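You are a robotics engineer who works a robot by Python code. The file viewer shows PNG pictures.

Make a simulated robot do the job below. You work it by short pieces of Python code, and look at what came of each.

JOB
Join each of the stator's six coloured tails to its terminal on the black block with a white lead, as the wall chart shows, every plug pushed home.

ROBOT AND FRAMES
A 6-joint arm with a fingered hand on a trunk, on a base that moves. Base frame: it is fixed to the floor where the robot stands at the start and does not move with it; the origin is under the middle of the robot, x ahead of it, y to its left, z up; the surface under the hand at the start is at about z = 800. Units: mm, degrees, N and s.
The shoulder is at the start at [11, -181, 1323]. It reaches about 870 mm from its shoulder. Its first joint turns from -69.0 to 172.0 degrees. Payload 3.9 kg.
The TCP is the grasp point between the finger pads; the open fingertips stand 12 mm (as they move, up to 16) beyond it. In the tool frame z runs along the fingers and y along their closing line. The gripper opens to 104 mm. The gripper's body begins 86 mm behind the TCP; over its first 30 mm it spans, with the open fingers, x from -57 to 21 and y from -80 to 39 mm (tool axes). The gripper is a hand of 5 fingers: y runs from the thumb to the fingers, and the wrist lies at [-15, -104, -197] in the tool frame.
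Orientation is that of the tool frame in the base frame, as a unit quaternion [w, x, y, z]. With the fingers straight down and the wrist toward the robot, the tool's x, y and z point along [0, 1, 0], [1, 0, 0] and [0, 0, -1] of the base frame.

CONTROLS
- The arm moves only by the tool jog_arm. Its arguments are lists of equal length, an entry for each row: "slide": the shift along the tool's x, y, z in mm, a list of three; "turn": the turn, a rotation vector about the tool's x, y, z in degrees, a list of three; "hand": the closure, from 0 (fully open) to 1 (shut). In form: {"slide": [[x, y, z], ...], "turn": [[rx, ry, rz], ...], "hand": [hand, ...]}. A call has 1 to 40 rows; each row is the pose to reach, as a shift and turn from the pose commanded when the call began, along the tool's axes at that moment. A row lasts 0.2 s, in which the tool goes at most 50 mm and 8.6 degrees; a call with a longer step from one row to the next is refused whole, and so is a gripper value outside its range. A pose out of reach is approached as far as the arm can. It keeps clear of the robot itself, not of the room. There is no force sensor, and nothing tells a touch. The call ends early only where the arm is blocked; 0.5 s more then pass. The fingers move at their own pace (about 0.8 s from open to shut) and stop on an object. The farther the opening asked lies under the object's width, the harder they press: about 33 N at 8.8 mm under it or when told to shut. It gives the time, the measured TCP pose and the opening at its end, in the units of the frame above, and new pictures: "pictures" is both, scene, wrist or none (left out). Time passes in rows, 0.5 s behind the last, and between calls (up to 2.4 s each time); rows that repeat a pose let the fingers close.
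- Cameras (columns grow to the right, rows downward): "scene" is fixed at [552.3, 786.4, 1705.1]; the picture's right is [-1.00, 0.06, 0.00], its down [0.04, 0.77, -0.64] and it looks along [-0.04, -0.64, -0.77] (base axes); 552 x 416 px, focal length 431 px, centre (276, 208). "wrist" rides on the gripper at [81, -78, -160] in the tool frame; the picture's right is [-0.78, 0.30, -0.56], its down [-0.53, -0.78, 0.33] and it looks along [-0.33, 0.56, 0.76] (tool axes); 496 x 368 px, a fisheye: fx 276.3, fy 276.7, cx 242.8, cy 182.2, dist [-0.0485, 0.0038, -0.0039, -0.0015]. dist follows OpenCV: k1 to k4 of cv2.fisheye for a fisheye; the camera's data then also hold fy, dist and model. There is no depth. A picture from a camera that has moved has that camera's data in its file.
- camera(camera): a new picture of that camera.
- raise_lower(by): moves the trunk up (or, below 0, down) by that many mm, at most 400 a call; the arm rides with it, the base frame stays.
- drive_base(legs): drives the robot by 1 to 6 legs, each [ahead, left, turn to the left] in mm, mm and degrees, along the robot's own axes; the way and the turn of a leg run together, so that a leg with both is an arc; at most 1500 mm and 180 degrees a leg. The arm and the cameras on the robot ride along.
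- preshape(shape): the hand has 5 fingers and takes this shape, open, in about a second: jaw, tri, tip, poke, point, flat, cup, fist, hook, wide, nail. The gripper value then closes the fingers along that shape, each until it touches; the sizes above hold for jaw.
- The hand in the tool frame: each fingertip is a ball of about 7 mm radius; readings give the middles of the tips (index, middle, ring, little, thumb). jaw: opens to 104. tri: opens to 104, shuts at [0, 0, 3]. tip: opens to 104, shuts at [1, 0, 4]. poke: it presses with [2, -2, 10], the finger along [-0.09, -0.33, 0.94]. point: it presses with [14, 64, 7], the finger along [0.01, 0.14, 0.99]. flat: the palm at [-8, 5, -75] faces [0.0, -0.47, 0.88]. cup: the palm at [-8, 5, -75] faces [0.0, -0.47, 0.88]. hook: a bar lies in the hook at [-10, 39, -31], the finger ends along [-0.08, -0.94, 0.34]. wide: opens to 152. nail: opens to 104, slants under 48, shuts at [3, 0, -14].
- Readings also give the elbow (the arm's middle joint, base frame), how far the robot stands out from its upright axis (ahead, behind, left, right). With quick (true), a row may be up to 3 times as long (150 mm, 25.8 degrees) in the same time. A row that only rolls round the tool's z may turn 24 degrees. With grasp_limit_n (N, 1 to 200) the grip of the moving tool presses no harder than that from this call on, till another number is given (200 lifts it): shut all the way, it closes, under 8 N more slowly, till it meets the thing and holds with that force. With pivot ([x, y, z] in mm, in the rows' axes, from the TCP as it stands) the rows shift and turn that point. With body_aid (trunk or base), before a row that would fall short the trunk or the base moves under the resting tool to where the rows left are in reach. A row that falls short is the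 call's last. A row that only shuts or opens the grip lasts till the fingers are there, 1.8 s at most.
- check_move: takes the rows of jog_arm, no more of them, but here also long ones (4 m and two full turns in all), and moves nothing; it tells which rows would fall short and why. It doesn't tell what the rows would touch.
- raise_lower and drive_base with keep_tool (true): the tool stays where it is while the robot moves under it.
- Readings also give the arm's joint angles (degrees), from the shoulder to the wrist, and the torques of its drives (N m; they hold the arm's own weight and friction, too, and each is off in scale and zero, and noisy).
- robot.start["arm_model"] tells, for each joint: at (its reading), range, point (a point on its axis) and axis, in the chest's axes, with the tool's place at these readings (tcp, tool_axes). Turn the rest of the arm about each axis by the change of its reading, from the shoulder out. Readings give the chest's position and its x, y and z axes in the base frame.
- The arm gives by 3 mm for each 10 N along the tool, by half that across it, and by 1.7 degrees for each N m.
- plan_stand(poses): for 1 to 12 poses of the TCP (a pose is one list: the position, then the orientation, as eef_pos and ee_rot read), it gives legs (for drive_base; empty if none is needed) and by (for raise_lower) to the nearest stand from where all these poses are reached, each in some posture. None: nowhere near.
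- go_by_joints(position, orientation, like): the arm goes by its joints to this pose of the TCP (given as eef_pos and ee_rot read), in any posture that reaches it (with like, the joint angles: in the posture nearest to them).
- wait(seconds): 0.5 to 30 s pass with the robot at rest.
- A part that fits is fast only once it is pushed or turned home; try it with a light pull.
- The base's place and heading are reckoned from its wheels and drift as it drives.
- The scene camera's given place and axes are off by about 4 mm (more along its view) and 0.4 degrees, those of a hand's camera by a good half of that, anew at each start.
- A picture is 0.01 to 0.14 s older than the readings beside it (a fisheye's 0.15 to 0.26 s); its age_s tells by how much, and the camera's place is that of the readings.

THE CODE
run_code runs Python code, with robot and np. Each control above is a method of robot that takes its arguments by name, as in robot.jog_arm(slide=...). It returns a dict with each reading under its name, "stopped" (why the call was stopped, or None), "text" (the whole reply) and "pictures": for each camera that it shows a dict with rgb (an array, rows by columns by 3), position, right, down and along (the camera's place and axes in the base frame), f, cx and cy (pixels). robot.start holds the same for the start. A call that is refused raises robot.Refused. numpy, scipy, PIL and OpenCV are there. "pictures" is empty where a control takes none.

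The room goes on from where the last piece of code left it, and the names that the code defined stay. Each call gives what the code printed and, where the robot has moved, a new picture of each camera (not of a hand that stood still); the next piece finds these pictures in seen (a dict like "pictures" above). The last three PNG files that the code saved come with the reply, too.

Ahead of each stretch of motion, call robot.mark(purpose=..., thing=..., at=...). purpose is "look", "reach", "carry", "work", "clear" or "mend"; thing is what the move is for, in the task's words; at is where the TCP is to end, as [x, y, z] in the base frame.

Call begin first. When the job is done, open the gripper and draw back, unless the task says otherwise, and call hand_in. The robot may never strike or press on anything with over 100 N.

Request:
begin()

```text
The code runs in /workdir/runs/start0.
time: 0.0
eef_pos: [387.0, -208.6, 1065.6]
ee_rot: [-0.001, 0.707, 0.707, 0.001]
finger_gap: 104.0
shape: jaw
fingertips: [[5.4, 57.6, 2.7], [-10.8, 59.5, 4.2], [-27.6, 58.8, 0.0], [-43.5, 57.2, -19.3], [0.7, -58.8, 2.1]]
joint angles: [14.8, 39.2, 0.0, 132.6, -143.4, 101.8, -154.1]
joint torques: [9.57, 7.28, 0.67, 4.22, 0.24, -0.91, -0.06]
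elbow: [103.2, -390.2, 1081.3]
trunk travel left (down, up): [-425.0, 32.0]
robot x, y, heading: [0.2, 2.7, 0.2]
stands out: [463.0, 284.0, 284.0, 471.0]
chest position: [-29.6, -4.0, 1322.5]
chest axes: [[1.0, 0.0, -0.0038], [0.0, 1.0, 0.0029], [0.0038, -0.0029, 1.0]]
at 0 s; pictures: scene, wrist
```

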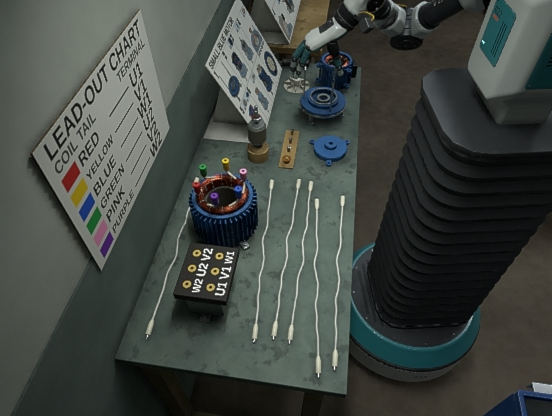

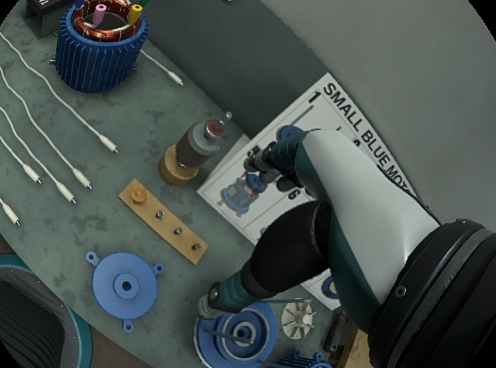

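```python
import numpy as np, cv2, json
from PIL import Image
s=robot.start
for k,v in s.items():
    if k not in('pictures','text'): print(k,v)
for c,p in s['pictures'].items():
    print(c,{k:v for k,v in p.items() if k!='rgb'})
def crop(img,x0,y0,x1,y1,sc,name,grid=0):
    im=cv2.resize(np.ascontiguousarray(img[y0:y1,x0:x1]),None,fx=sc,fy=sc,interpolation=cv2.INTER_CUBIC)
    if grid:
        for x in range((x0//grid+1)*grid,x1,grid):
            X=int((x-x0+0.5)*sc); cv2.line(im,(X,0),(X,8),(255,255,0),1); cv2.putText(im,str(x),(X-12,20),0,0.4,(255,255,0),1)
        for y in range((y0//grid+1)*grid,y1,grid):
            Y=int((y-y0+0.5)*sc); cv2.line(im,(0,Y),(8,Y),(255,255,0),1); cv2.putText(im,str(y),(10,Y+4),0,0.4,(255,255,0),1)
    Image.fromarray(im).save(name)
sc=s['pictures']['scene']['rgb']
crop(sc,20,0,190,280,4,'a.png')
crop(sc,130,140,370,390,5,'b.png',10)
crop(s['pictures']['wrist']['rgb'],0,0,250,240,4,'c.png',10)
```

```text
stopped None
time 0.0
eef_pos [387.0, -208.6, 1065.6]
ee_rot [-0.001, 0.707, 0.707, 0.001]
finger_gap 104.0
shape jaw
fingertips [[5.4, 57.6, 2.7], [-10.8, 59.5, 4.2], [-27.6, 58.8, 0.0], [-43.5, 57.2, -19.3], [0.7, -58.8, 2.1]]
joint angles [14.8, 39.2, 0.0, 132.6, -143.4, 101.8, -154.1]
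joint torques [9.57, 7.28, 0.67, 4.22, 0.24, -0.91, -0.06]
elbow [103.2, -390.2, 1081.3]
trunk travel left (down, up) [-425.0, 32.0]
robot x, y, heading [0.2, 2.7, 0.2]
stands out [463.0, 284.0, 284.0, 471.0]
chest position [-29.6, -4.0, 1322.5]
chest axes [[1.0, 0.0, -0.0038], [0.0, 1.0, 0.0029], [0.0038, -0.0029, 1.0]]
arm_model {'at': [14.77, 39.2, 0.0, 132.64, -143.43, 101.83, -154.13], 'range': [[-66.0, 170.0], [-23.0, 147.0], [0.0, 0.0], [2.0, 144.0], [-164.0, 164.0], [-115.0, 115.0], [-172.0, 172.0]], 'point': [[39.6, -107.7, 1.4], [39.6, -177.4, 1.6], [59.2, -240.4, -72.6], [133.9, -387.3, -238.1], [213.8, -359.5, -182.1], [311.4, -215.4, -55.6], [344.6, -215.6, -99.4]], 'axis': [[0.0, -1.0, 0.0029], [-0.9669, -0.0007, -0.2552], [0.0, 0.0, 0.0], [-0.1613, -0.7731, 0.6134], [0.5774, 0.4302, 0.694], [-0.3473, 0.8986, -0.2681], [0.6049, -0.0038, -0.7963]], 'slides': [False, False, False, False, False, False, False], 'tcp': [416.6, -201.3, -252.5], 'tool_axes': [[0.0001, 1.0, -0.0046], [1.0, -0.0001, 0.0039], [0.0039, -0.0046, -1.0]]}
scene {'position': array([ 552.3,  786.4, 1705.1]), 'right': array([-0.9984,  0.0567,  0.    ]), 'down': array([ 0.0437,  0.7695, -0.6372]), 'along': array([-0.0361, -0.6362, -0.7707]), 'f': 431.1, 'cx': 276.0, 'cy': 208.0, 'age_s': 0.108}
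wrist {'position': array([ 310.2, -126.8, 1224.8]), 'right': array([ 0.2978, -0.7771,  0.5546]), 'down': array([-0.7775, -0.5344, -0.3315]), 'along': array([ 0.554 , -0.3325, -0.7633]), 'f': 276.3, 'cx': 242.8, 'cy': 182.2, 'fy': 276.7, 'dist': array([-0.0485,  0.0038, -0.0039, -0.0015]), 'model': 'fisheye', 'age_s': 0.171}
at 0 s; pictures: a.png, b.png, c.png
```

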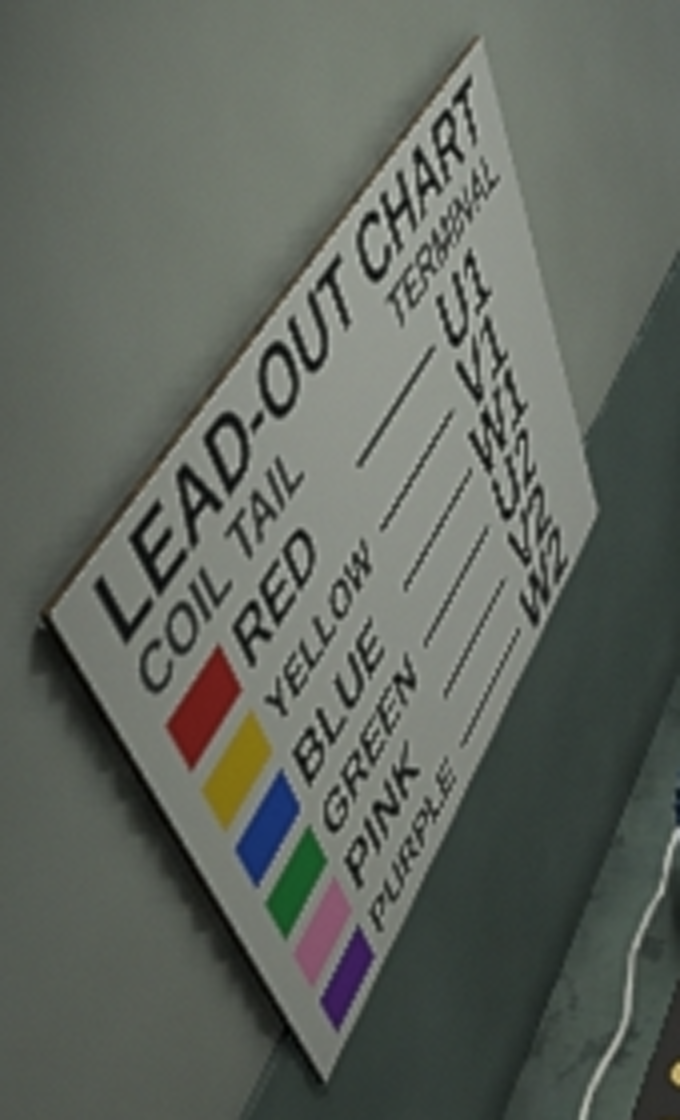

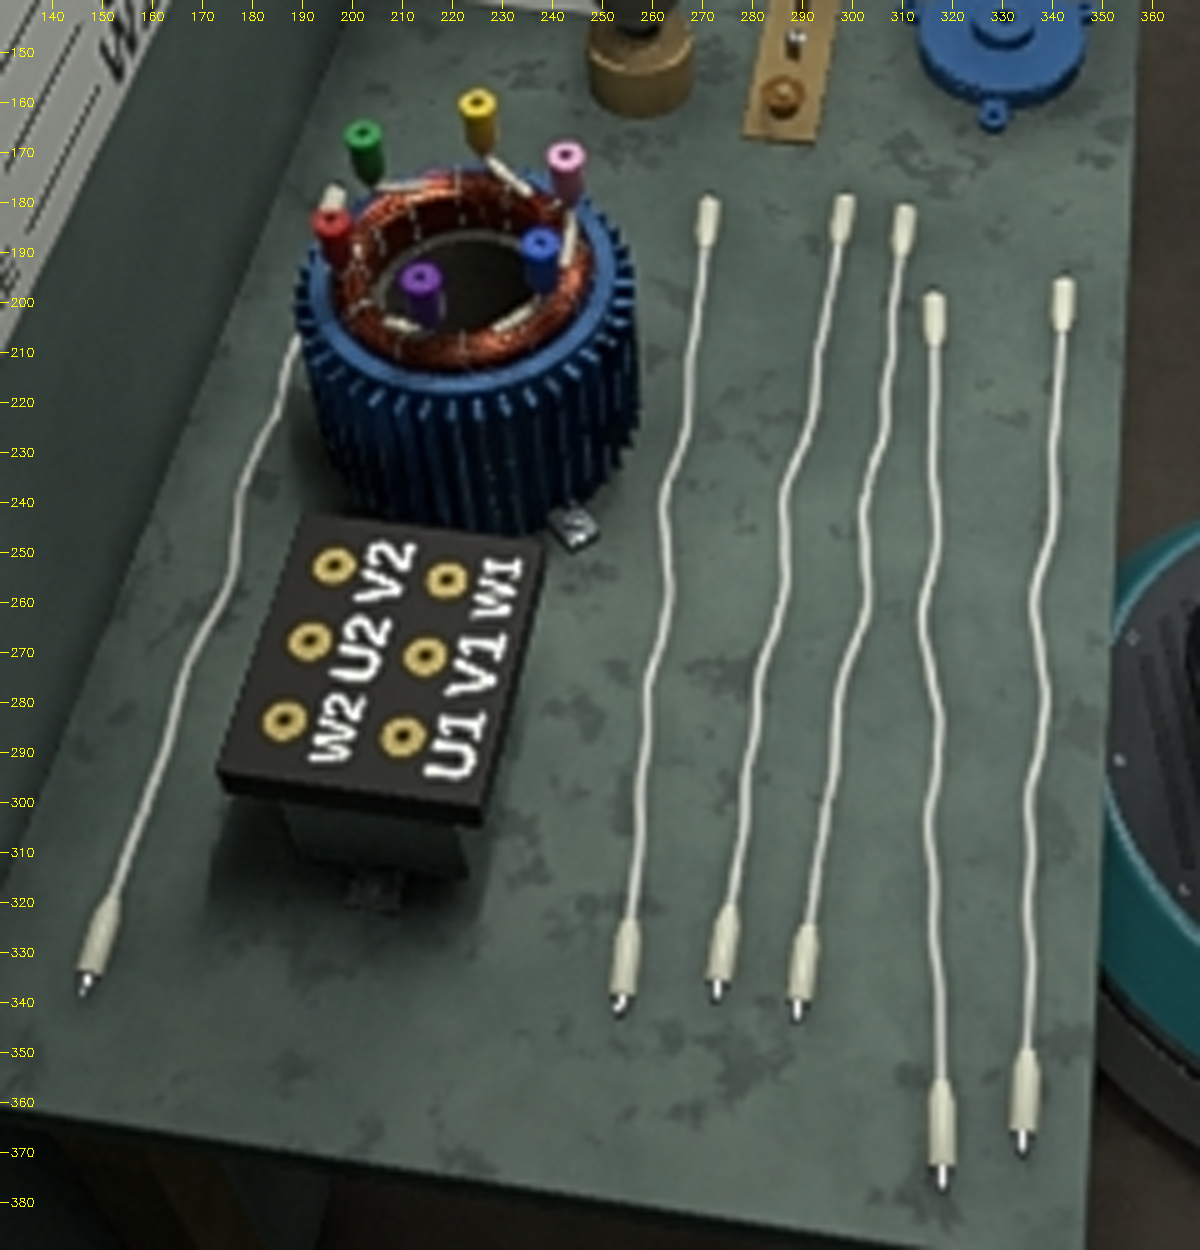

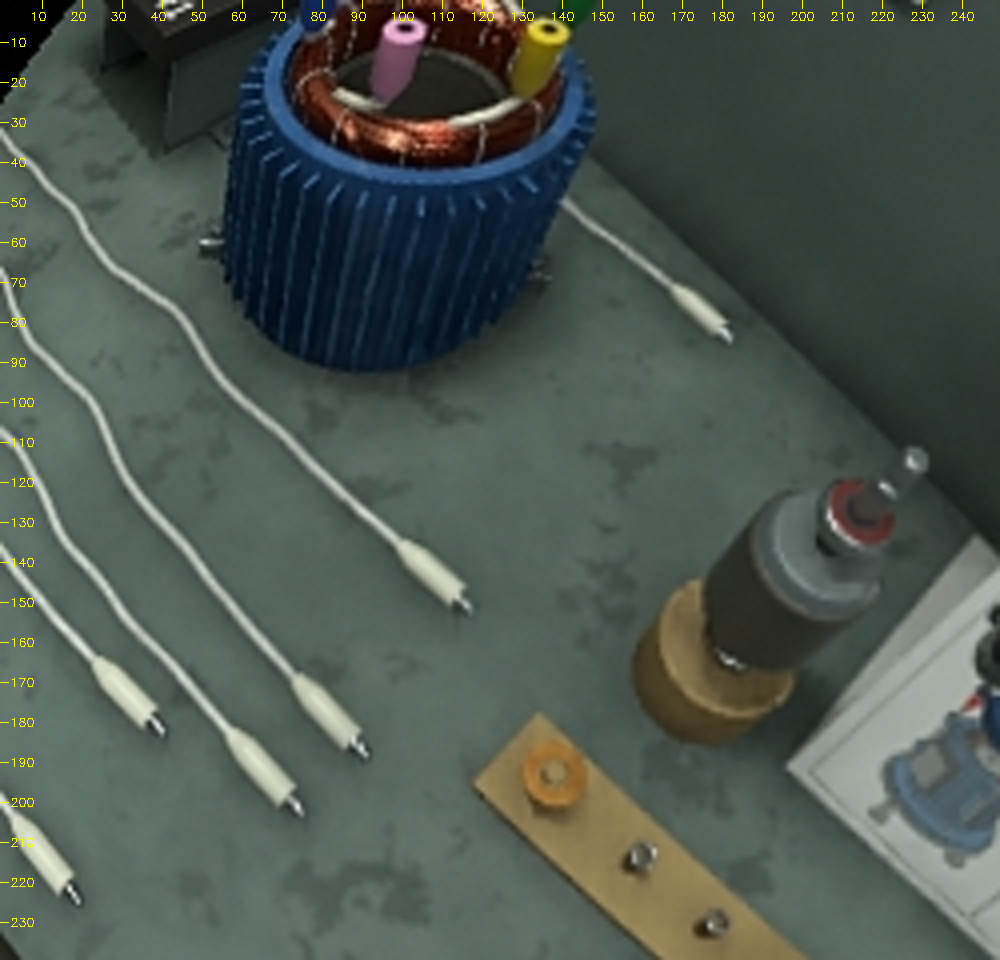

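```python
from scipy.spatial.transform import Rotation as Rot
from scipy.optimize import least_squares
def camR(p): return np.stack([p['right'],p['down'],p['along']],1)
def ray(p,u,v):
    if p.get('model')=='fisheye':
        x=(u-p['cx'])/p['f']; y=(v-p['cy'])/p['fy']; td=np.hypot(x,y); k=p['dist']; t=td
        for _ in range(20):
            t=td/(1+k[0]*t**2+k[1]*t**4+k[2]*t**6+k[3]*t**8)
        d=np.array([x/td*np.sin(t),y/td*np.sin(t),np.cos(t)]) if td>1e-9 else np.array([0,0,1.])
    else:
        d=np.array([(u-p['cx'])/p['f'],(v-p['cy'])/p['f'],1.])
    d=camR(p)@d
    return np.array(p['position'],float),d/np.linalg.norm(d)
def proj(p,X):
    X=np.asarray(X,float); q=(X-p['position'])@camR(p)
    if p.get('model')=='fisheye':
        r=np.hypot(q[...,0],q[...,1]); t=np.arctan2(r,q[...,2]); k=p['dist']
        td=t*(1+k[0]*t**2+k[1]*t**4+k[2]*t**6+k[3]*t**8)
        return np.stack([p['cx']+p['f']*td*q[...,0]/r,p['cy']+p['fy']*td*q[...,1]/r],-1)
    return np.stack([p['cx']+p['f']*q[...,0]/q[...,2],p['cy']+p['f']*q[...,1]/q[...,2]],-1)
def onz(p,u,v,z):
    o,d=ray(p,u,v); return o+d*(z-o[2])/d[2]
def tri(rs):
    A=np.zeros((3,3));b=np.zeros(3)
    for o,d in rs:
        M=np.eye(3)-np.outer(d,d);A+=M;b+=M@o
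    X=np.linalg.solve(A,b)
    return X,[float(np.linalg.norm(np.cross(X-o,d))) for o,d in rs]
def avgpic(cam,n=8):
    ps=[robot.camera(camera=cam)['pictures'][cam] for _ in range(n)]
    p=dict(ps[-1]); p['rgb']=np.clip(np.mean([q['rgb'].astype(float) for q in ps],0)+.5,0,255).astype(np.uint8)
    return p
np.set_printoptions(precision=1,suppress=True,linewidth=160)
r=robot.camera(camera='scene'); print(r.keys(), r.get('time'))
S0=avgpic('scene');W0=avgpic('wrist')
print(np.abs(S0['rgb'].astype(float)-r['pictures']['scene']['rgb']).mean())
src=np.float32([[20+45/4,612/4],[20+480/4,37/4],[20+597/4,512/4],[20+325/4,1082/4]])
H=cv2.getPerspectiveTransform(src,np.float32([[0,0],[800,0],[800,600],[0,600]]))
Image.fromarray(cv2.warpPerspective(S0['rgb'],H,(800,600),flags=cv2.INTER_CUBIC)).save('a.png')
def B(x,y): return (130+x/5-.5,140+y/5-.5)
def C(x,y): return (x/4-.5,y/4-.5)
for n,a,b in [('yellow',B(478,102),C(548,28)),('pink',B(566,154),C(404,28)),('L1',B(708,222),C(432,573)),('L2',B(843,218),C(328,712)),('L3',B(903,230),C(261,767)),('L4',B(934,318),C(124,692)),('L5',B(1063,305),C(38,853))]:
    print(n,tri([ray(S0,*a),ray(W0,*b)]))
for n,a in [('L1',B(625,960)),('L2',B(723,945)),('L3',B(803,962)),('L4',B(941,1120)),('L5',B(1025,1090)),('L0',B(100,937))]:
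    print(n,onz(S0,*a,805))
print('L0a',onz(W0,*C(700,308),805))
for n,a in [('corner',(116,358)),('c2',(347,395)),('c3',(361,68)),('wall',(197,148))]: print(n,onz(S0,*a,800))
crop(S0['rgb'],160,145,270,330,7,'b.png',10)
crop(S0['rgb'],190,0,400,180,5,'c.png',10)
```

```text
dict_keys(['stopped', 'text', 'taken', 'pictures']) None
0.6054948787625418
yellow (array([634.6,  29. , 982.1]), [3.9285197649423136, 3.9285197649425334])
pink (array([592.6,  67. , 981.9]), [3.542970393982765, 3.5429703939830843])
L1 (array([521.8, -51.9, 801.5]), [3.531739761236697, 3.5317397612366457])
L2 (array([444.7, -49.9, 801.6]), [3.3577608240235715, 3.357760824023669])
L3 (array([410.8, -38.9, 800.7]), [2.67571983295903, 2.6757198329589866])
L4 (array([400.8,  28.9, 802. ]), [2.342168471279281, 2.3421684712793933])
L5 (array([327.9,  23.7, 801.5]), [1.596201975117305, 1.5962019751173095])
L1 [577.1 391.2 805. ]
L2 [533.8 386.7 805. ]
L3 [499.3 396.5 805. ]
L4 [447.1 468.7 805. ]
L5 [410.3 458.1 805. ]
L0 [808.1 367.4 805. ]
L0a [742.1 -73.4 805. ]
corner [871.2 431.2 800. ]
c2 [395.3 533.1 800. ]
c3 [ 155.5 -618.2  800. ]
wall [ 739.1 -213.8  800. ]
at 0 s; pictures: a.png, b.png, c.png
```

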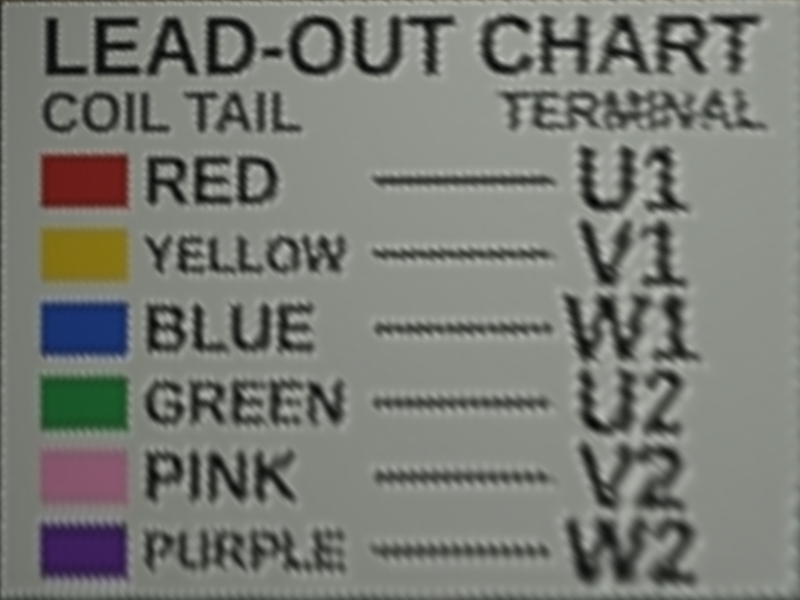

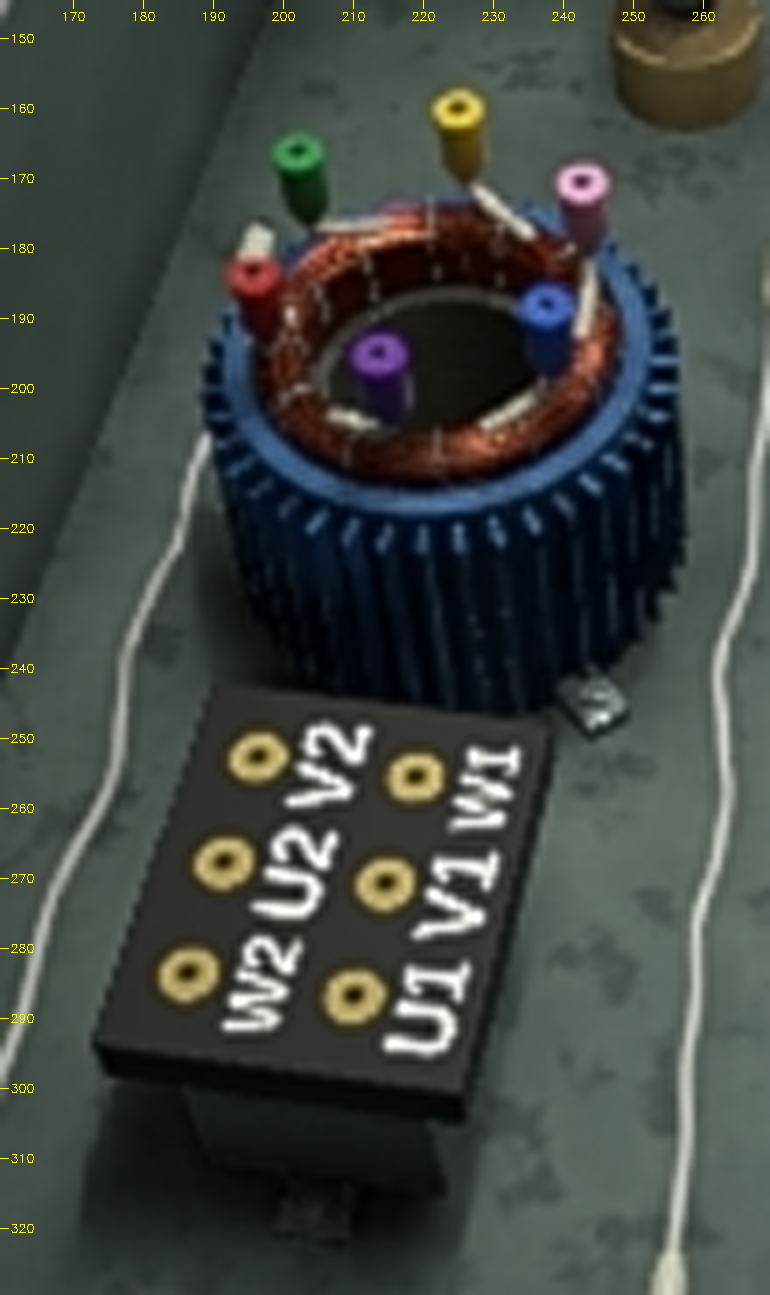

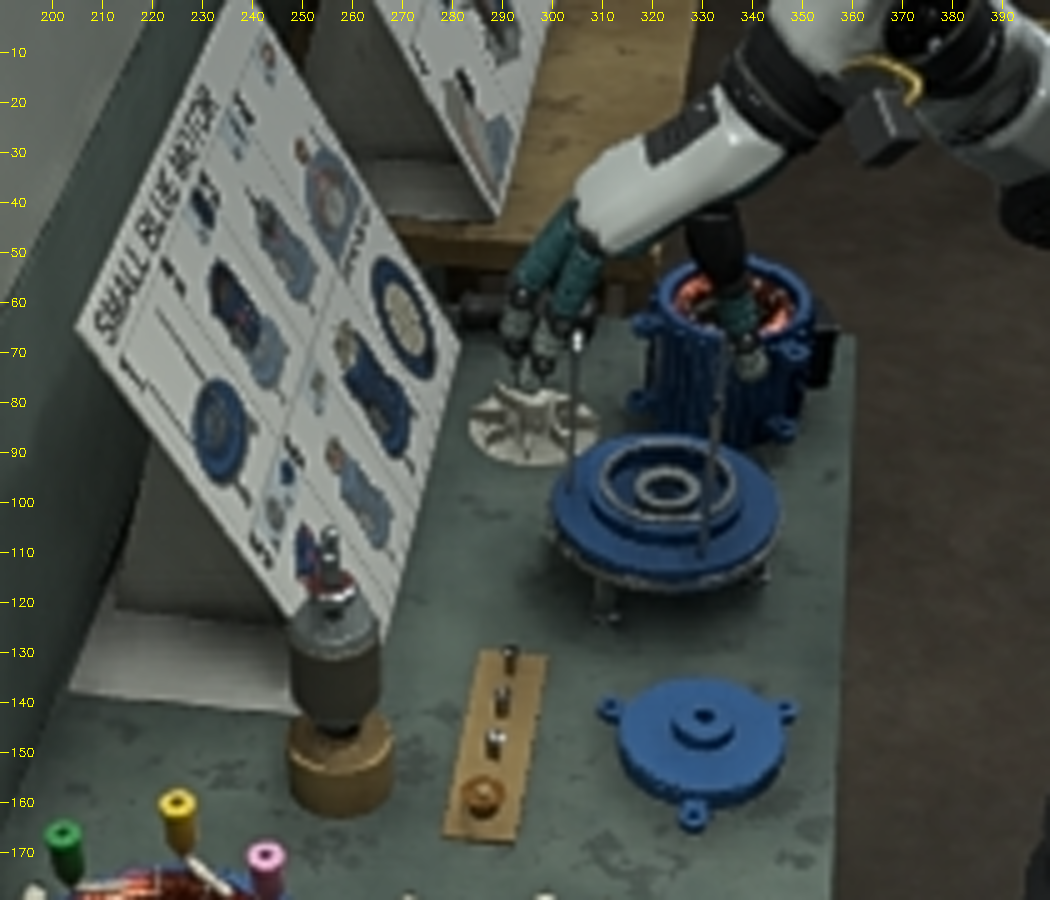

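```python
AM=s['arm_model']
IDX=[0,1,3,4,5,6]
q0=np.array(AM['at']);PT=np.array(AM['point']);AX=np.array(AM['axis']);RNG=np.array(AM['range'])
T0p=np.array(AM['tcp']);T0R=np.array(AM['tool_axes']).T
U_,_,V_=np.linalg.svd(T0R);T0R=U_@V_
def rod(a,t):
    a=a/np.linalg.norm(a);K=np.array([[0,-a[2],a[1]],[a[2],0,-a[0]],[-a[1],a[0],0]]);return np.eye(3)+np.sin(t)*K+(1-np.cos(t))*K@K
def fk(q,full=False):
    R=np.eye(3);p=np.zeros(3);pts=[];axs=[]
    for i in IDX:
        pts.append(R@PT[i]+p);axs.append(R@AX[i])
        Ri=rod(AX[i],np.radians(q[i]-q0[i]));p=p+R@(PT[i]-Ri@PT[i]);R=R@Ri
    if full: return R@T0p+p,R@T0R,np.array(pts),np.array(axs)
    return R@T0p+p,R@T0R
def ik(p,R,q,it=40,lim=False):
    q=np.array(q,float)
    for _ in range(it):
        pp,RR,pts,axs=fk(q,True)
        e=np.r_[p-pp,200*Rot.from_matrix(R@RR.T).as_rotvec()]
        if np.linalg.norm(e)<0.05:break
        J=np.vstack([np.cross(axs,pp-pts).T,200*axs.T])
        d=np.degrees(np.linalg.solve(J.T@J+25*np.eye(6),J.T@e))
        m=np.abs(d).max()
        if m>25:d*=25/m
        q[IDX]+=d
        if lim:q=np.clip(q,RNG[:,0],RNG[:,1])
    return q,np.linalg.norm(e)
def margin(q): return np.minimum(q-RNG[:,0],RNG[:,1]-q)[IDX]
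def Rz(d): return rod(np.array([0,0,1.]),np.radians(d))
TA=-11.7
RT=Rz(TA)
def toT(X): return np.asarray(X)@RT
def B2(x,y): return (160+x/7-.5,145+y/7-.5)
tails_px=dict(yellow=B2(459,107),green=B2(297,151),pink=B2(582,182),red=B2(253,273),blue=B2(546,303),purple=B2(378,353))
term_px=dict(V2=B2(258,756),W1=B2(415,776),U2=B2(223,861),V1=B2(385,883),W2=B2(188,972),U1=B2(353,995))
for k,v in tails_px.items(): print(k,onz(S0,*v,981),toT(onz(S0,*v,981)))
for z in (860,880,900):
    print(z,{k:toT(onz(S0,*v,z))[:2] for k,v in term_px.items()})
for n,a in [('corner',(116,358)),('c2',(347,395)),('c3',(361,68)),('wall',(197,148))]: print(n,toT(onz(S0,*a,797)))
for n,a in [('L1',B(625,960)),('L2',B(723,945)),('L3',B(803,962)),('L4',B(941,1120)),('L5',B(1025,1090)),('L0',B(100,937)),('R1',B(708,222)),('R2',B(843,218)),('R3',B(903,230)),('R4',B(934,318)),('R5',B(1063,305)),('R0',B(334,200))]:
    print(n,toT(onz(S0,*a,803)))
print('R0 w',toT(onz(W0,*C(700,308),803)), tri([ray(S0,*B(334,200)),ray(W0,*C(715,322))]))
# ortho view of the table
def ortho(p,z,u0,u1,v0,v1,res,name=None,img=None):
    vs=np.arange(v1,v0,-res);us=np.arange(u1,u0,-res)
    VV,UU=np.meshgrid(vs,us);X=np.stack([UU,VV,np.full_like(UU,z)],-1)@RT.T
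    m=proj(p,X).astype(np.float32)
    im=cv2.remap(p['rgb'] if img is None else img,m[...,0],m[...,1],cv2.INTER_CUBIC)
    g=50 if (v1-v0)>300 else 10
    for v in range(int(np.ceil(v0/g))*g,int(v1),g):
        x=int((v1-v)/res);cv2.line(im,(x,0),(x,8),(255,255,0),1);cv2.putText(im,str(v),(x-12,20),0,0.4,(255,255,0),1)
    for u in range(int(np.ceil(u0/g))*g,int(u1),g):
        y=int((u1-u)/res);cv2.line(im,(0,y),(8,y),(255,255,0),1);cv2.putText(im,str(u),(10,y+4),0,0.4,(255,255,0),1)
    if name: Image.fromarray(im).save(name)
    return im
ortho(S0,800.,230.,850.,-250.,660.,0.7,'a.png');ortho(W0,800.,230.,850.,-250.,660.,0.7,'b.png')
Image.fromarray(cv2.resize(S0['rgb'],None,fx=2.5,fy=2.5,interpolation=cv2.INTER_CUBIC)).save('c.png')
```

```text
yellow [632.   31.7 981. ] [612.4 159.2 981. ]
green [686.3  50.  981. ] [661.9 188.1 981. ]
pink [590.1  70.1 981. ] [563.6 188.4 981. ]
red [697.7 105.7 981. ] [661.8 245.  981. ]
blue [602.2 124.3 981. ] [564.4 243.9 981. ]
purple [655.7 142.9 981. ] [613.1 272.9 981. ]
860 {'V2': array([648.8, 352.2]), 'W1': array([595. , 352.2]), 'U2': array([649.3, 393.7]), 'V1': array([595.1, 394. ]), 'W2': array([649.2, 435.1]), 'U1': array([595.4, 435.5])}
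880 {'V2': array([642.5, 364.7]), 'W1': array([589.9, 364.8]), 'U2': array([643. , 405.2]), 'V1': array([590. , 405.6]), 'W2': array([642.8, 445.7]), 'U1': array([590.3, 446. ])}
900 {'V2': array([636.1, 377.3]), 'W1': array([584.9, 377.3]), 'U2': array([636.6, 416.8]), 'V1': array([585. , 417.1]), 'W2': array([636.5, 456.3]), 'U1': array([585.2, 456.6])}
corner [766.9 597.9 797. ]
c2 [278.7 601.2 797. ]
c3 [ 277.3 -578.7  797. ]
wall [768.4 -62.6 797. ]
L1 [486.  499.2 803. ]
L2 [444.5 486.  803. ]
L3 [408.6 488.6 803. ]
L4 [342.7 548.9 803. ]
L5 [308.7 531.1 803. ]
L0 [717.5 522.8 803. ]
R1 [517.9  58.3 803. ]
R2 [442.2  43.9 803. ]
R3 [407.4  48.1 803. ]
R4 [384.3 110.8 803. ]
R5 [314.8  91.  803. ]
R0 [733.   72.9 803. ]
R0 w [743.5  79.3 803. ] (array([736.2, -82.6, 802.7]), [4.782417640387963, 4.782417640387837])
at 0 s; pictures: a.png, b.png, c.png
```

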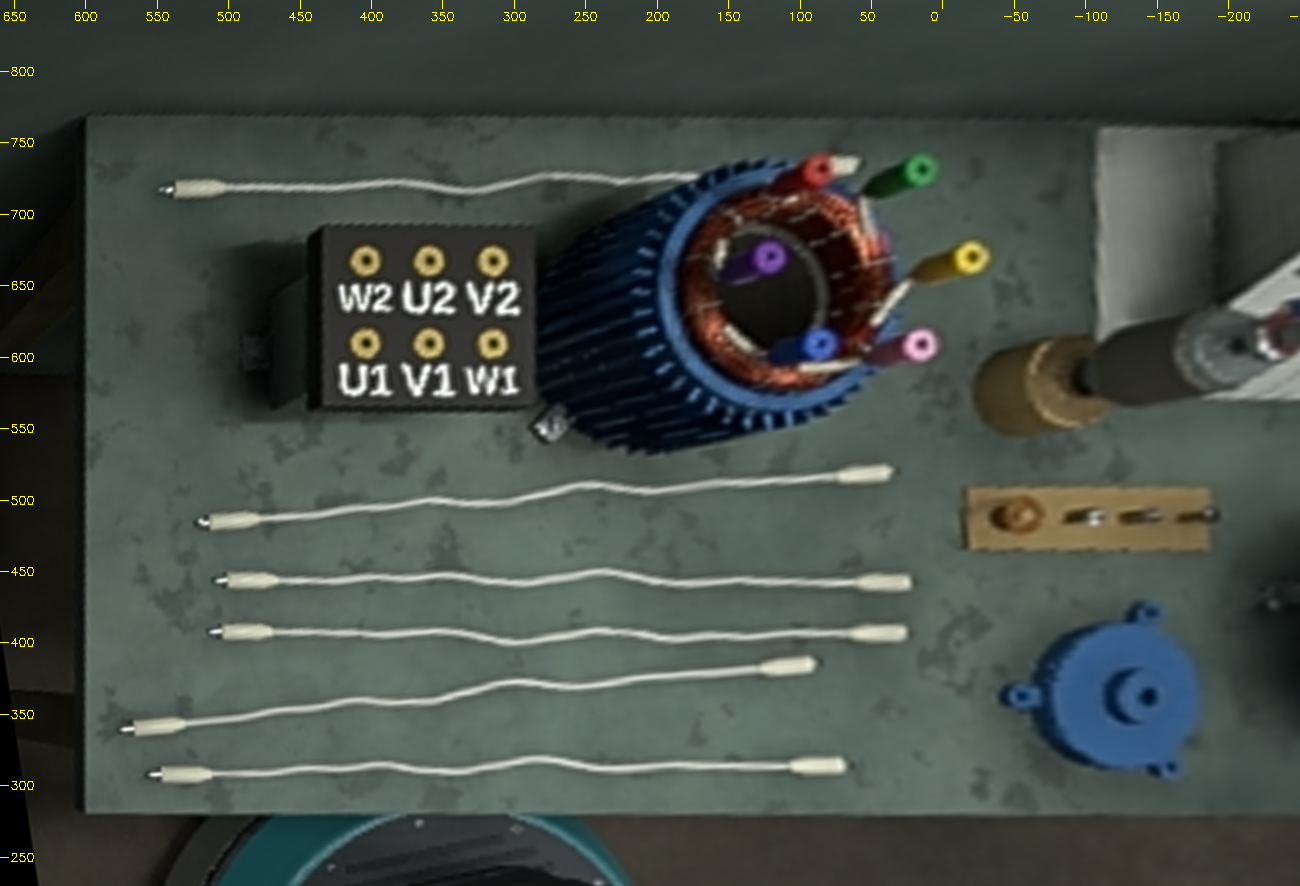

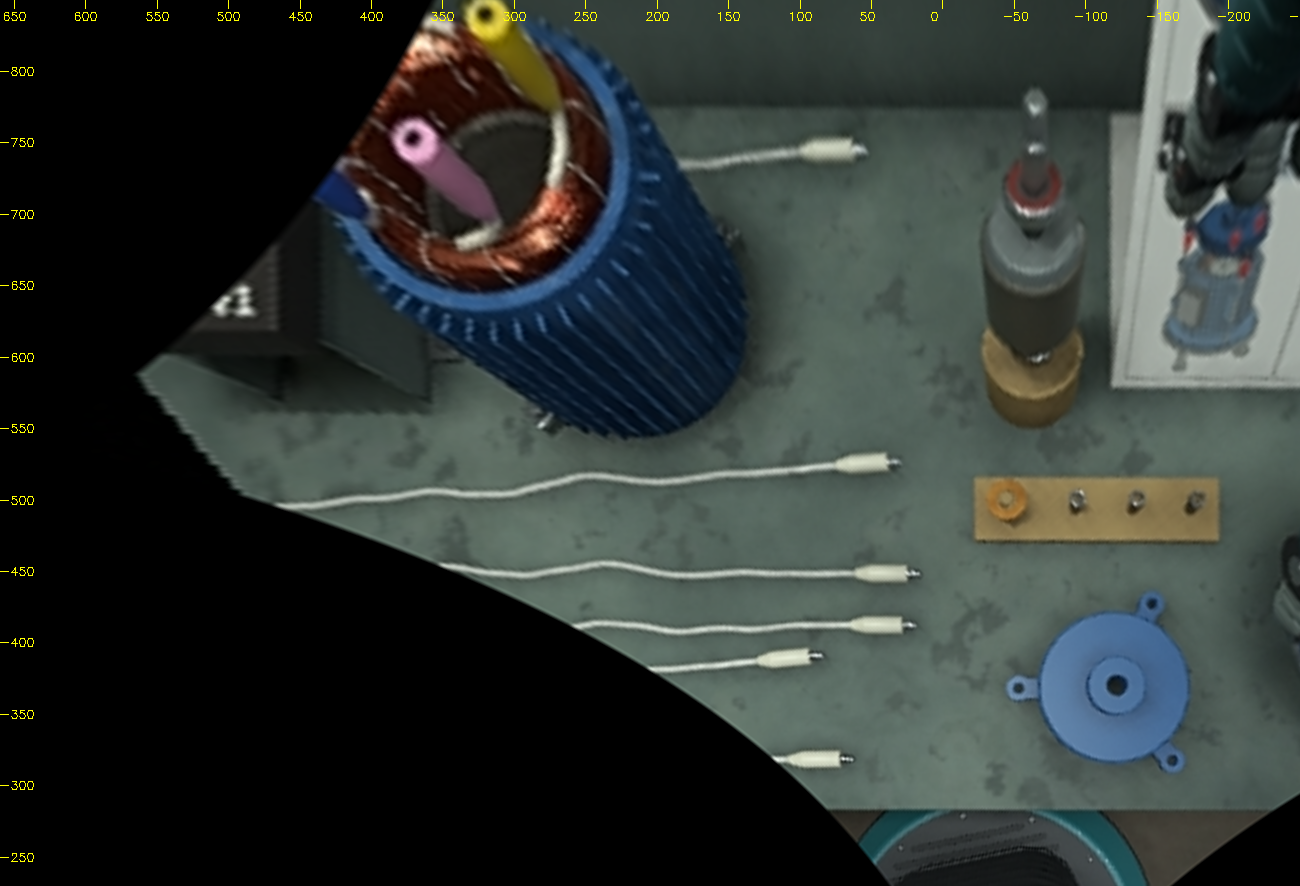

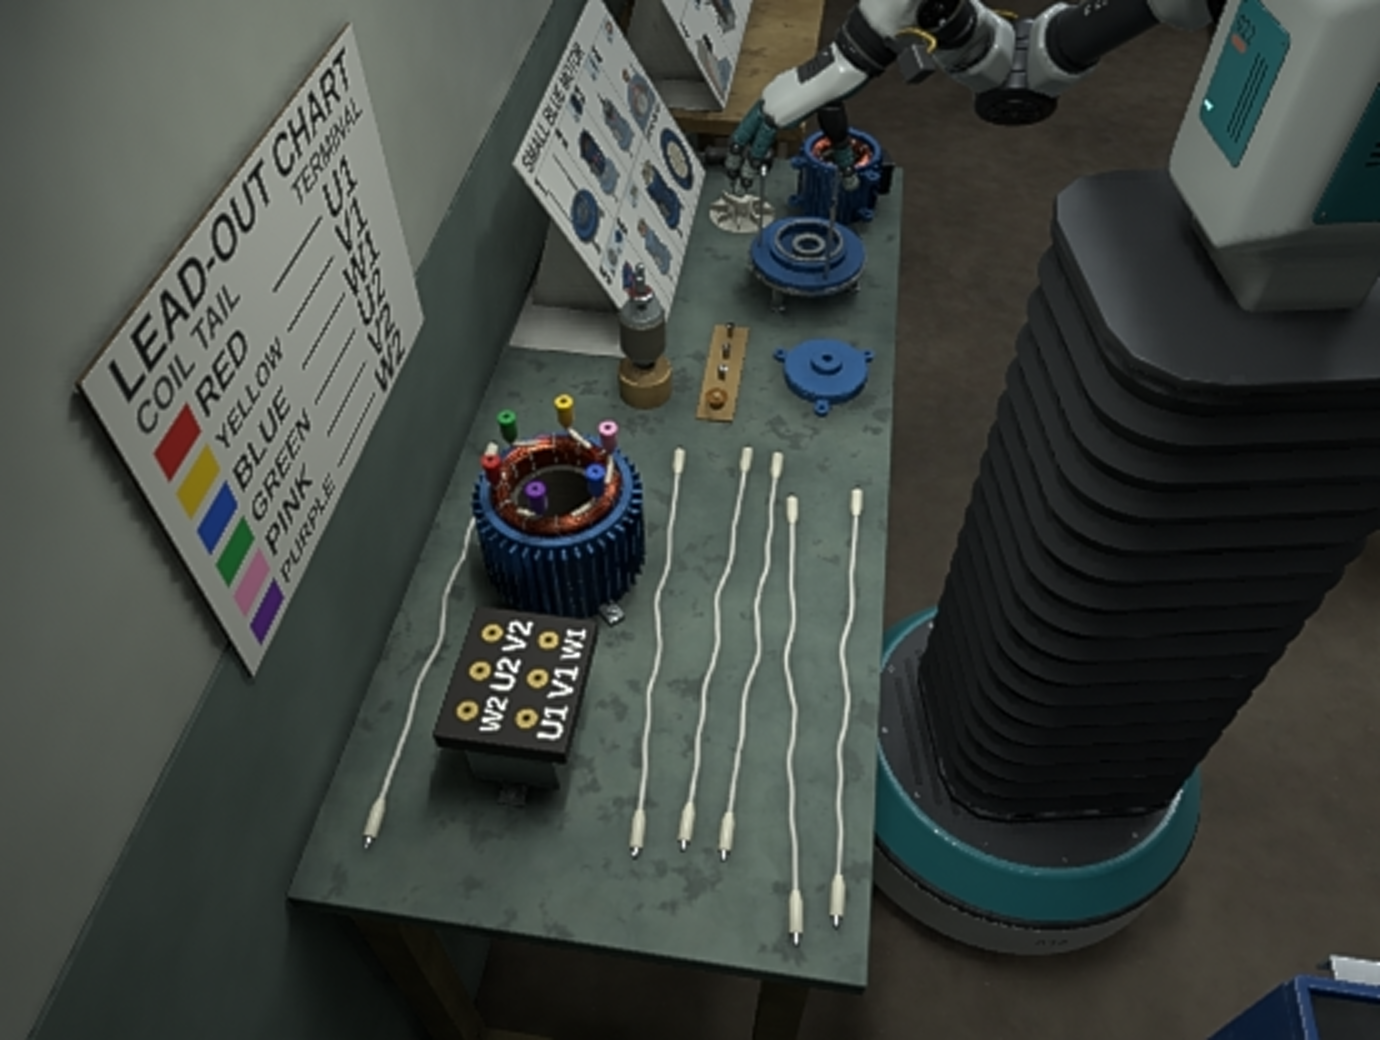

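```python
def gam(img,g=0.6): return (255*(img/255.)**g).astype(np.uint8)
crop(gam(S0['rgb']),430,330,552,416,9,'a.png',10)
crop(gam(W0['rgb']),0,0,496,368,2.6,'b.png',20)
crop(gam(S0['rgb']),0,200,360,416,3.5,'c.png',20)
for z in (200,400,600,700,800,900): print(z,toT(onz(S0,515,393,z)),toT(onz(S0,485,415,z)),toT(onz(S0,551,398,z)),toT(onz(S0,532,384,z)))
```

```text
200 [-344.2  327.7  200. ] [-234.1  413.1  200. ] [-459.2  326.7  200. ] [-407.   288.8  200. ]
400 [-247.8  401.3  400. ] [-152.3  475.4  400. ] [-347.5  400.5  400. ] [-302.3  367.6  400. ]
600 [-151.4  475.   600. ] [-70.5 537.7 600. ] [-235.8  474.3  600. ] [-197.5  446.5  600. ]
700 [-103.1  511.8  700. ] [-29.6 568.9 700. ] [-180.   511.2  700. ] [-145.1  485.9  700. ]
800 [-54.9 548.7 800. ] [ 11.2 600.  800. ] [-124.1  548.1  800. ] [-92.7 525.3 800. ]
900 [ -6.7 585.5 900. ] [ 52.1 631.2 900. ] [-68.3 585.  900. ] [-40.4 564.7 900. ]
at 0 s; pictures: a.png, b.png, c.png
```

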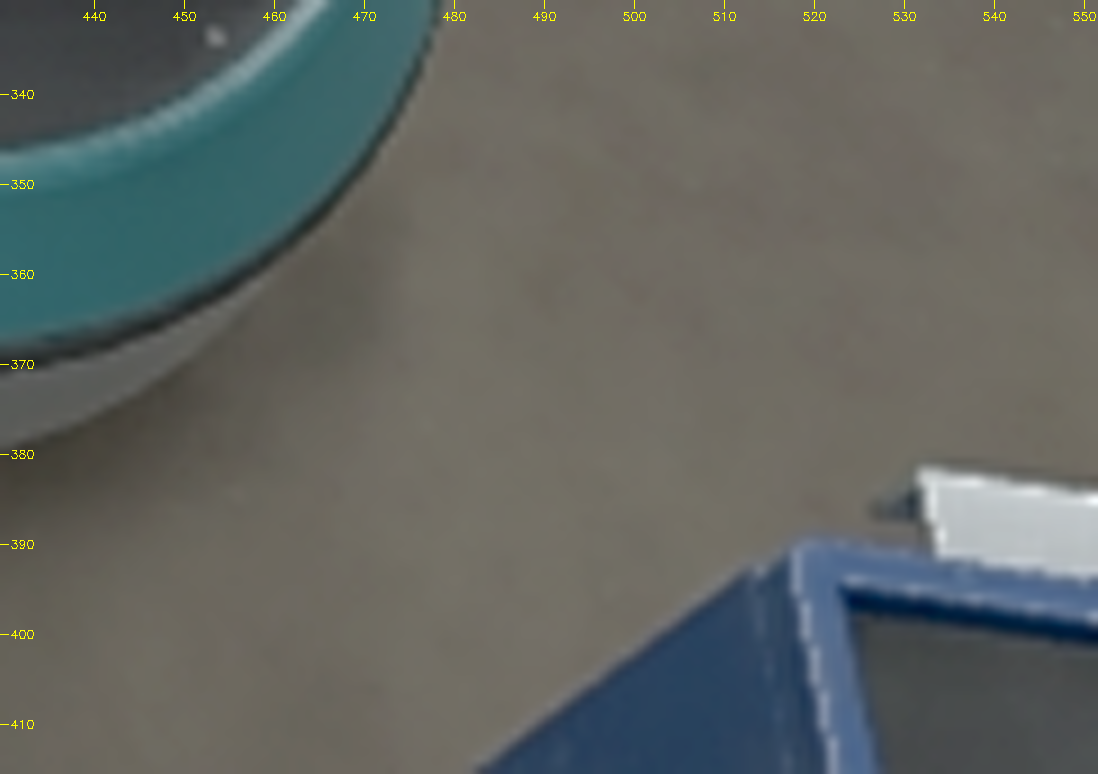

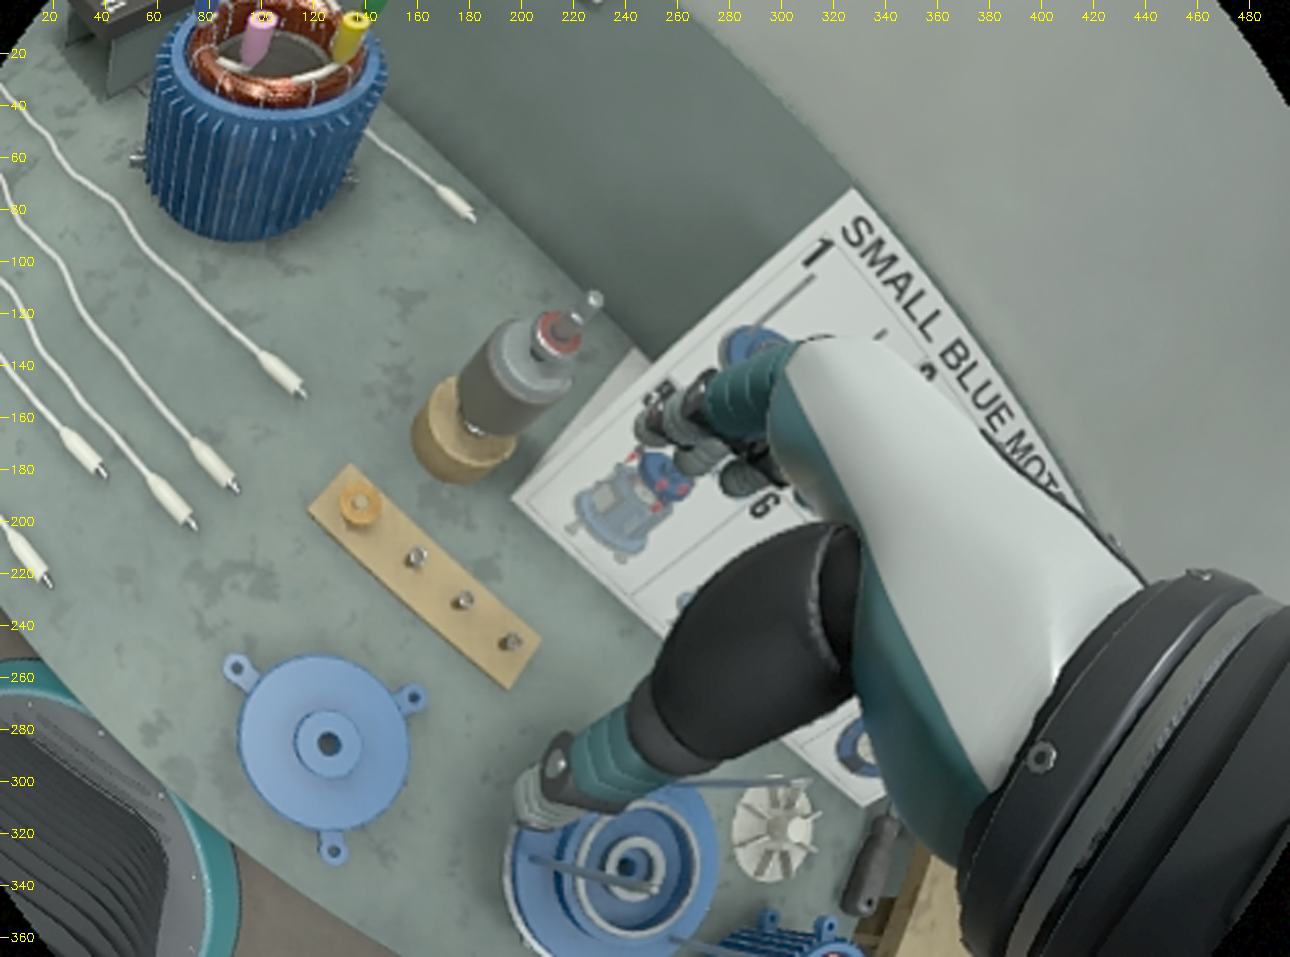

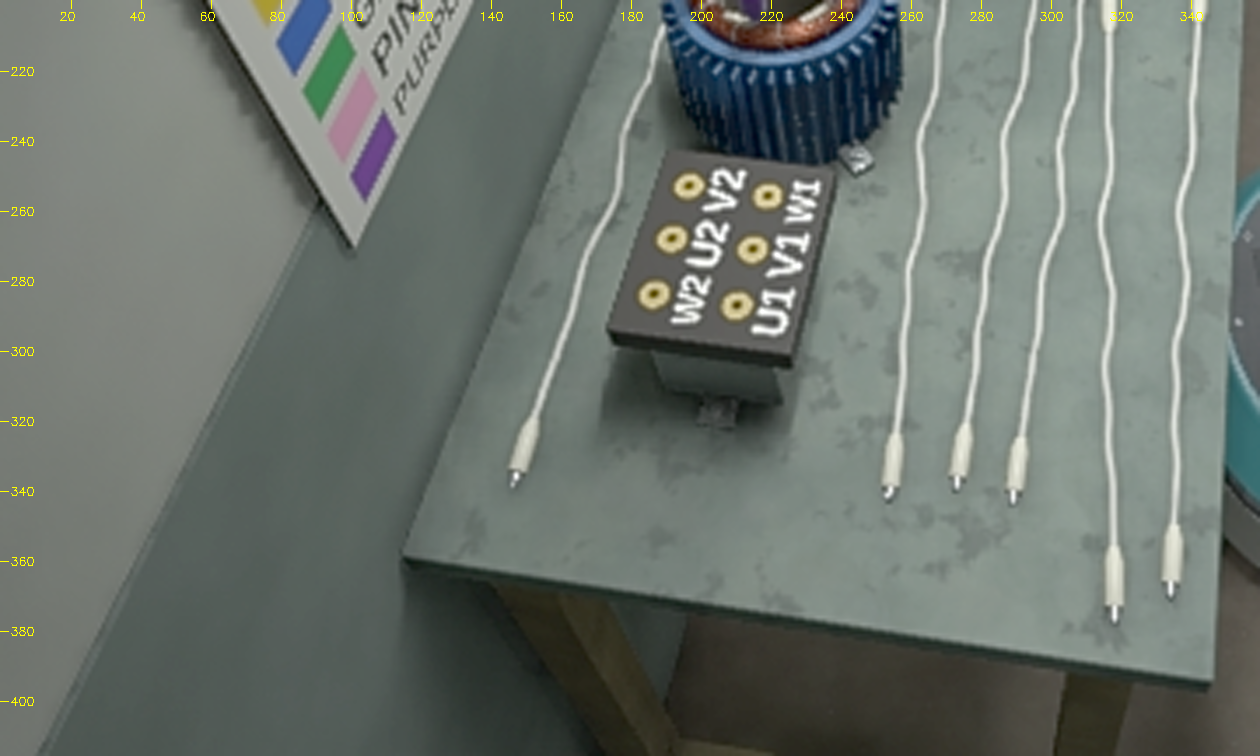

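```python
# wall line from two views
def plane(p,a,b):
    o,d1=ray(p,*a);_,d2=ray(p,*b);n=np.cross(d1,d2);n/=np.linalg.norm(n);return toT(n),toT(n)@toT(o)
n1,c1=plane(S0,(91,258),(11,415));n2,c2=plane(W0,(226,0),(327,71))
for v in (0,200,500):
    print('wall',v,np.linalg.solve(np.array([n1[[0,2]],n2[[0,2]]]),[c1-n1[1]*v,c2-n2[1]*v]))
print('chart corner',[ (lambda r:(toT(r[0]),r[1]))(tri([ray(S0,20+597/4,512/4),ray(W0,229.5,2)]))])
print('block corner',(lambda r:(toT(r[0]),r[1]))(tri([ray(S0,*B2(553,722)),ray(W0,*C(165,40))])))
crop(gam(W0['rgb']),10,0,80,50,14,'a.png',10)
def Rtool(d,phi,a):
    """table-frame tool axes. d: pin direction, phi: direction of tool y (deg from +u), a: signed pin angle from tool z toward +x"""
    d=np.array(d,float);d/=np.linalg.norm(d);y=np.array([np.cos(np.radians(phi)),np.sin(np.radians(phi)),0.]);y-=d*(d@y);y/=np.linalg.norm(y)
    dt=np.array([np.sin(np.radians(a)),0,np.cos(np.radians(a))]);yt=np.array([0,1.,0])
    return np.stack([d,y,np.cross(d,y)],1)@np.stack([dt,yt,np.cross(dt,yt)],1).T
LE=dict(L0=(720,523),L1=(489,499),L2=(447,486),L3=(411,489),L4=(345,549),L5=(311,531))
RE=dict(R0=(738,75),R1=(521,58),R2=(445,44),R3=(410,48),R4=(387,111),R5=(317,91))
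TL=dict(yellow=(616,159),green=(665,188),pink=(567,188),red=(665,245),blue=(567,244),purple=(616,273))
TM=dict(V2=(645,365),W1=(593,365),U2=(645,405),V1=(593,405),W2=(645,446),U1=(593,446))
poses=[]
for k,v in LE.items(): poses.append((k,np.r_[v,806],Rtool([0,1,0],0,55)))
for k,v in RE.items(): poses.append((k,np.r_[v,806],Rtool([0,-1,0],0,-45)))
for k,v in TL.items(): poses.append((k,np.r_[v,1020],Rtool([0,0,-1],-30,-45)))
for k,v in TM.items(): poses.append((k,np.r_[v,915],Rtool([0,0,-1],70,55)))
def chest(bu,bv,h,dz): return np.array([bu,bv,1322.5+dz])+Rz(h)@np.array([-29.8,-6.6,0]),Rz(h)
def evalstand(bu,bv,h,dz,seed,verbose=False):
    cp,cR=chest(bu,bv,h,dz);out=[]
    for k,p,R in poses:
        q,e=ik(cR.T@(p-cp),cR.T@R,seed,60)
        m=margin(q).min() if e<1 else -e
        out.append(m)
        if verbose: print(k,q[IDX],round(e,1),round(m,1))
    return np.array(out)
seedA=np.array([30,39,0,90,-143,80,-154.]);seedB=np.array([30,39,0,90,37,-80,26.])
for h in (12,30,45,60,75):
  for dz in (0,-100,-200):
    o=evalstand(20,200,h,dz,seedB);print(h,dz,(o<0).sum(),np.sort(o)[:4],[poses[i][0] for i in np.argsort(o)[:4]])
```

```text
wall 0 [ 789.2 1016.3]
wall 200 [819.9 968.1]
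wall 500 [865.9 895.7]
chart corner [(array([ 771.3,   87.3, 1004.9]), [4.361688858176547, 4.3616888581762865])]
block corner (array([549.7, 345.8, 894.7]), [2.971580622969716, 2.971580622969764])
12 0 17 [-121.7  -66.9  -30.   -25.3] ['L0', 'R0', 'L5', 'L4']
12 -100 19 [-82.2 -64.8 -48.1 -36.1] ['L0', 'L5', 'L4', 'L3']
12 -200 20 [-97.1 -86.  -56.4 -53. ] ['L4', 'L5', 'L3', 'L0']
30 0 10 [-71.4 -21.7 -19.6 -17.9] ['L0', 'L5', 'R0', 'L4']
30 -100 12 [-44.5 -34.9 -32.6 -22.8] ['L5', 'L4', 'L0', 'L3']
30 -200 12 [-59.3 -48.3 -46.5 -35.9] ['L4', 'R5', 'L5', 'L3']
45 0 5 [-62.3 -41.  -13.8  -9.9] ['yellow', 'L0', 'L5', 'L4']
45 -100 8 [-180.5 -113.3  -86.5  -31.5] ['yellow', 'green', 'pink', 'L5']
45 -200 10 [-164.4 -132.2 -108.5  -58.3] ['yellow', 'pink', 'green', 'L5']
60 0 8 [-209.1 -132.  -121.8 -110.9] ['green', 'yellow', 'pink', 'red']
60 -100 8 [-620.3 -610.2 -601.9 -265.7] ['yellow', 'pink', 'green', 'red']
60 -200 13 [-220.8 -212.2 -183.  -158.4] ['green', 'red', 'yellow', 'pink']
75 0 8 [-746.6 -705.2 -518.6 -359. ] ['yellow', 'red', 'green', 'pink']
75 -100 11 [-733.3 -719.  -704.7 -677. ] ['green', 'yellow', 'red', 'purple']
75 -200 18 [-287.7 -265.7 -247.2 -223.8] ['green', 'R0', 'red', 'yellow']
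at 0 s; pictures: a.png
```

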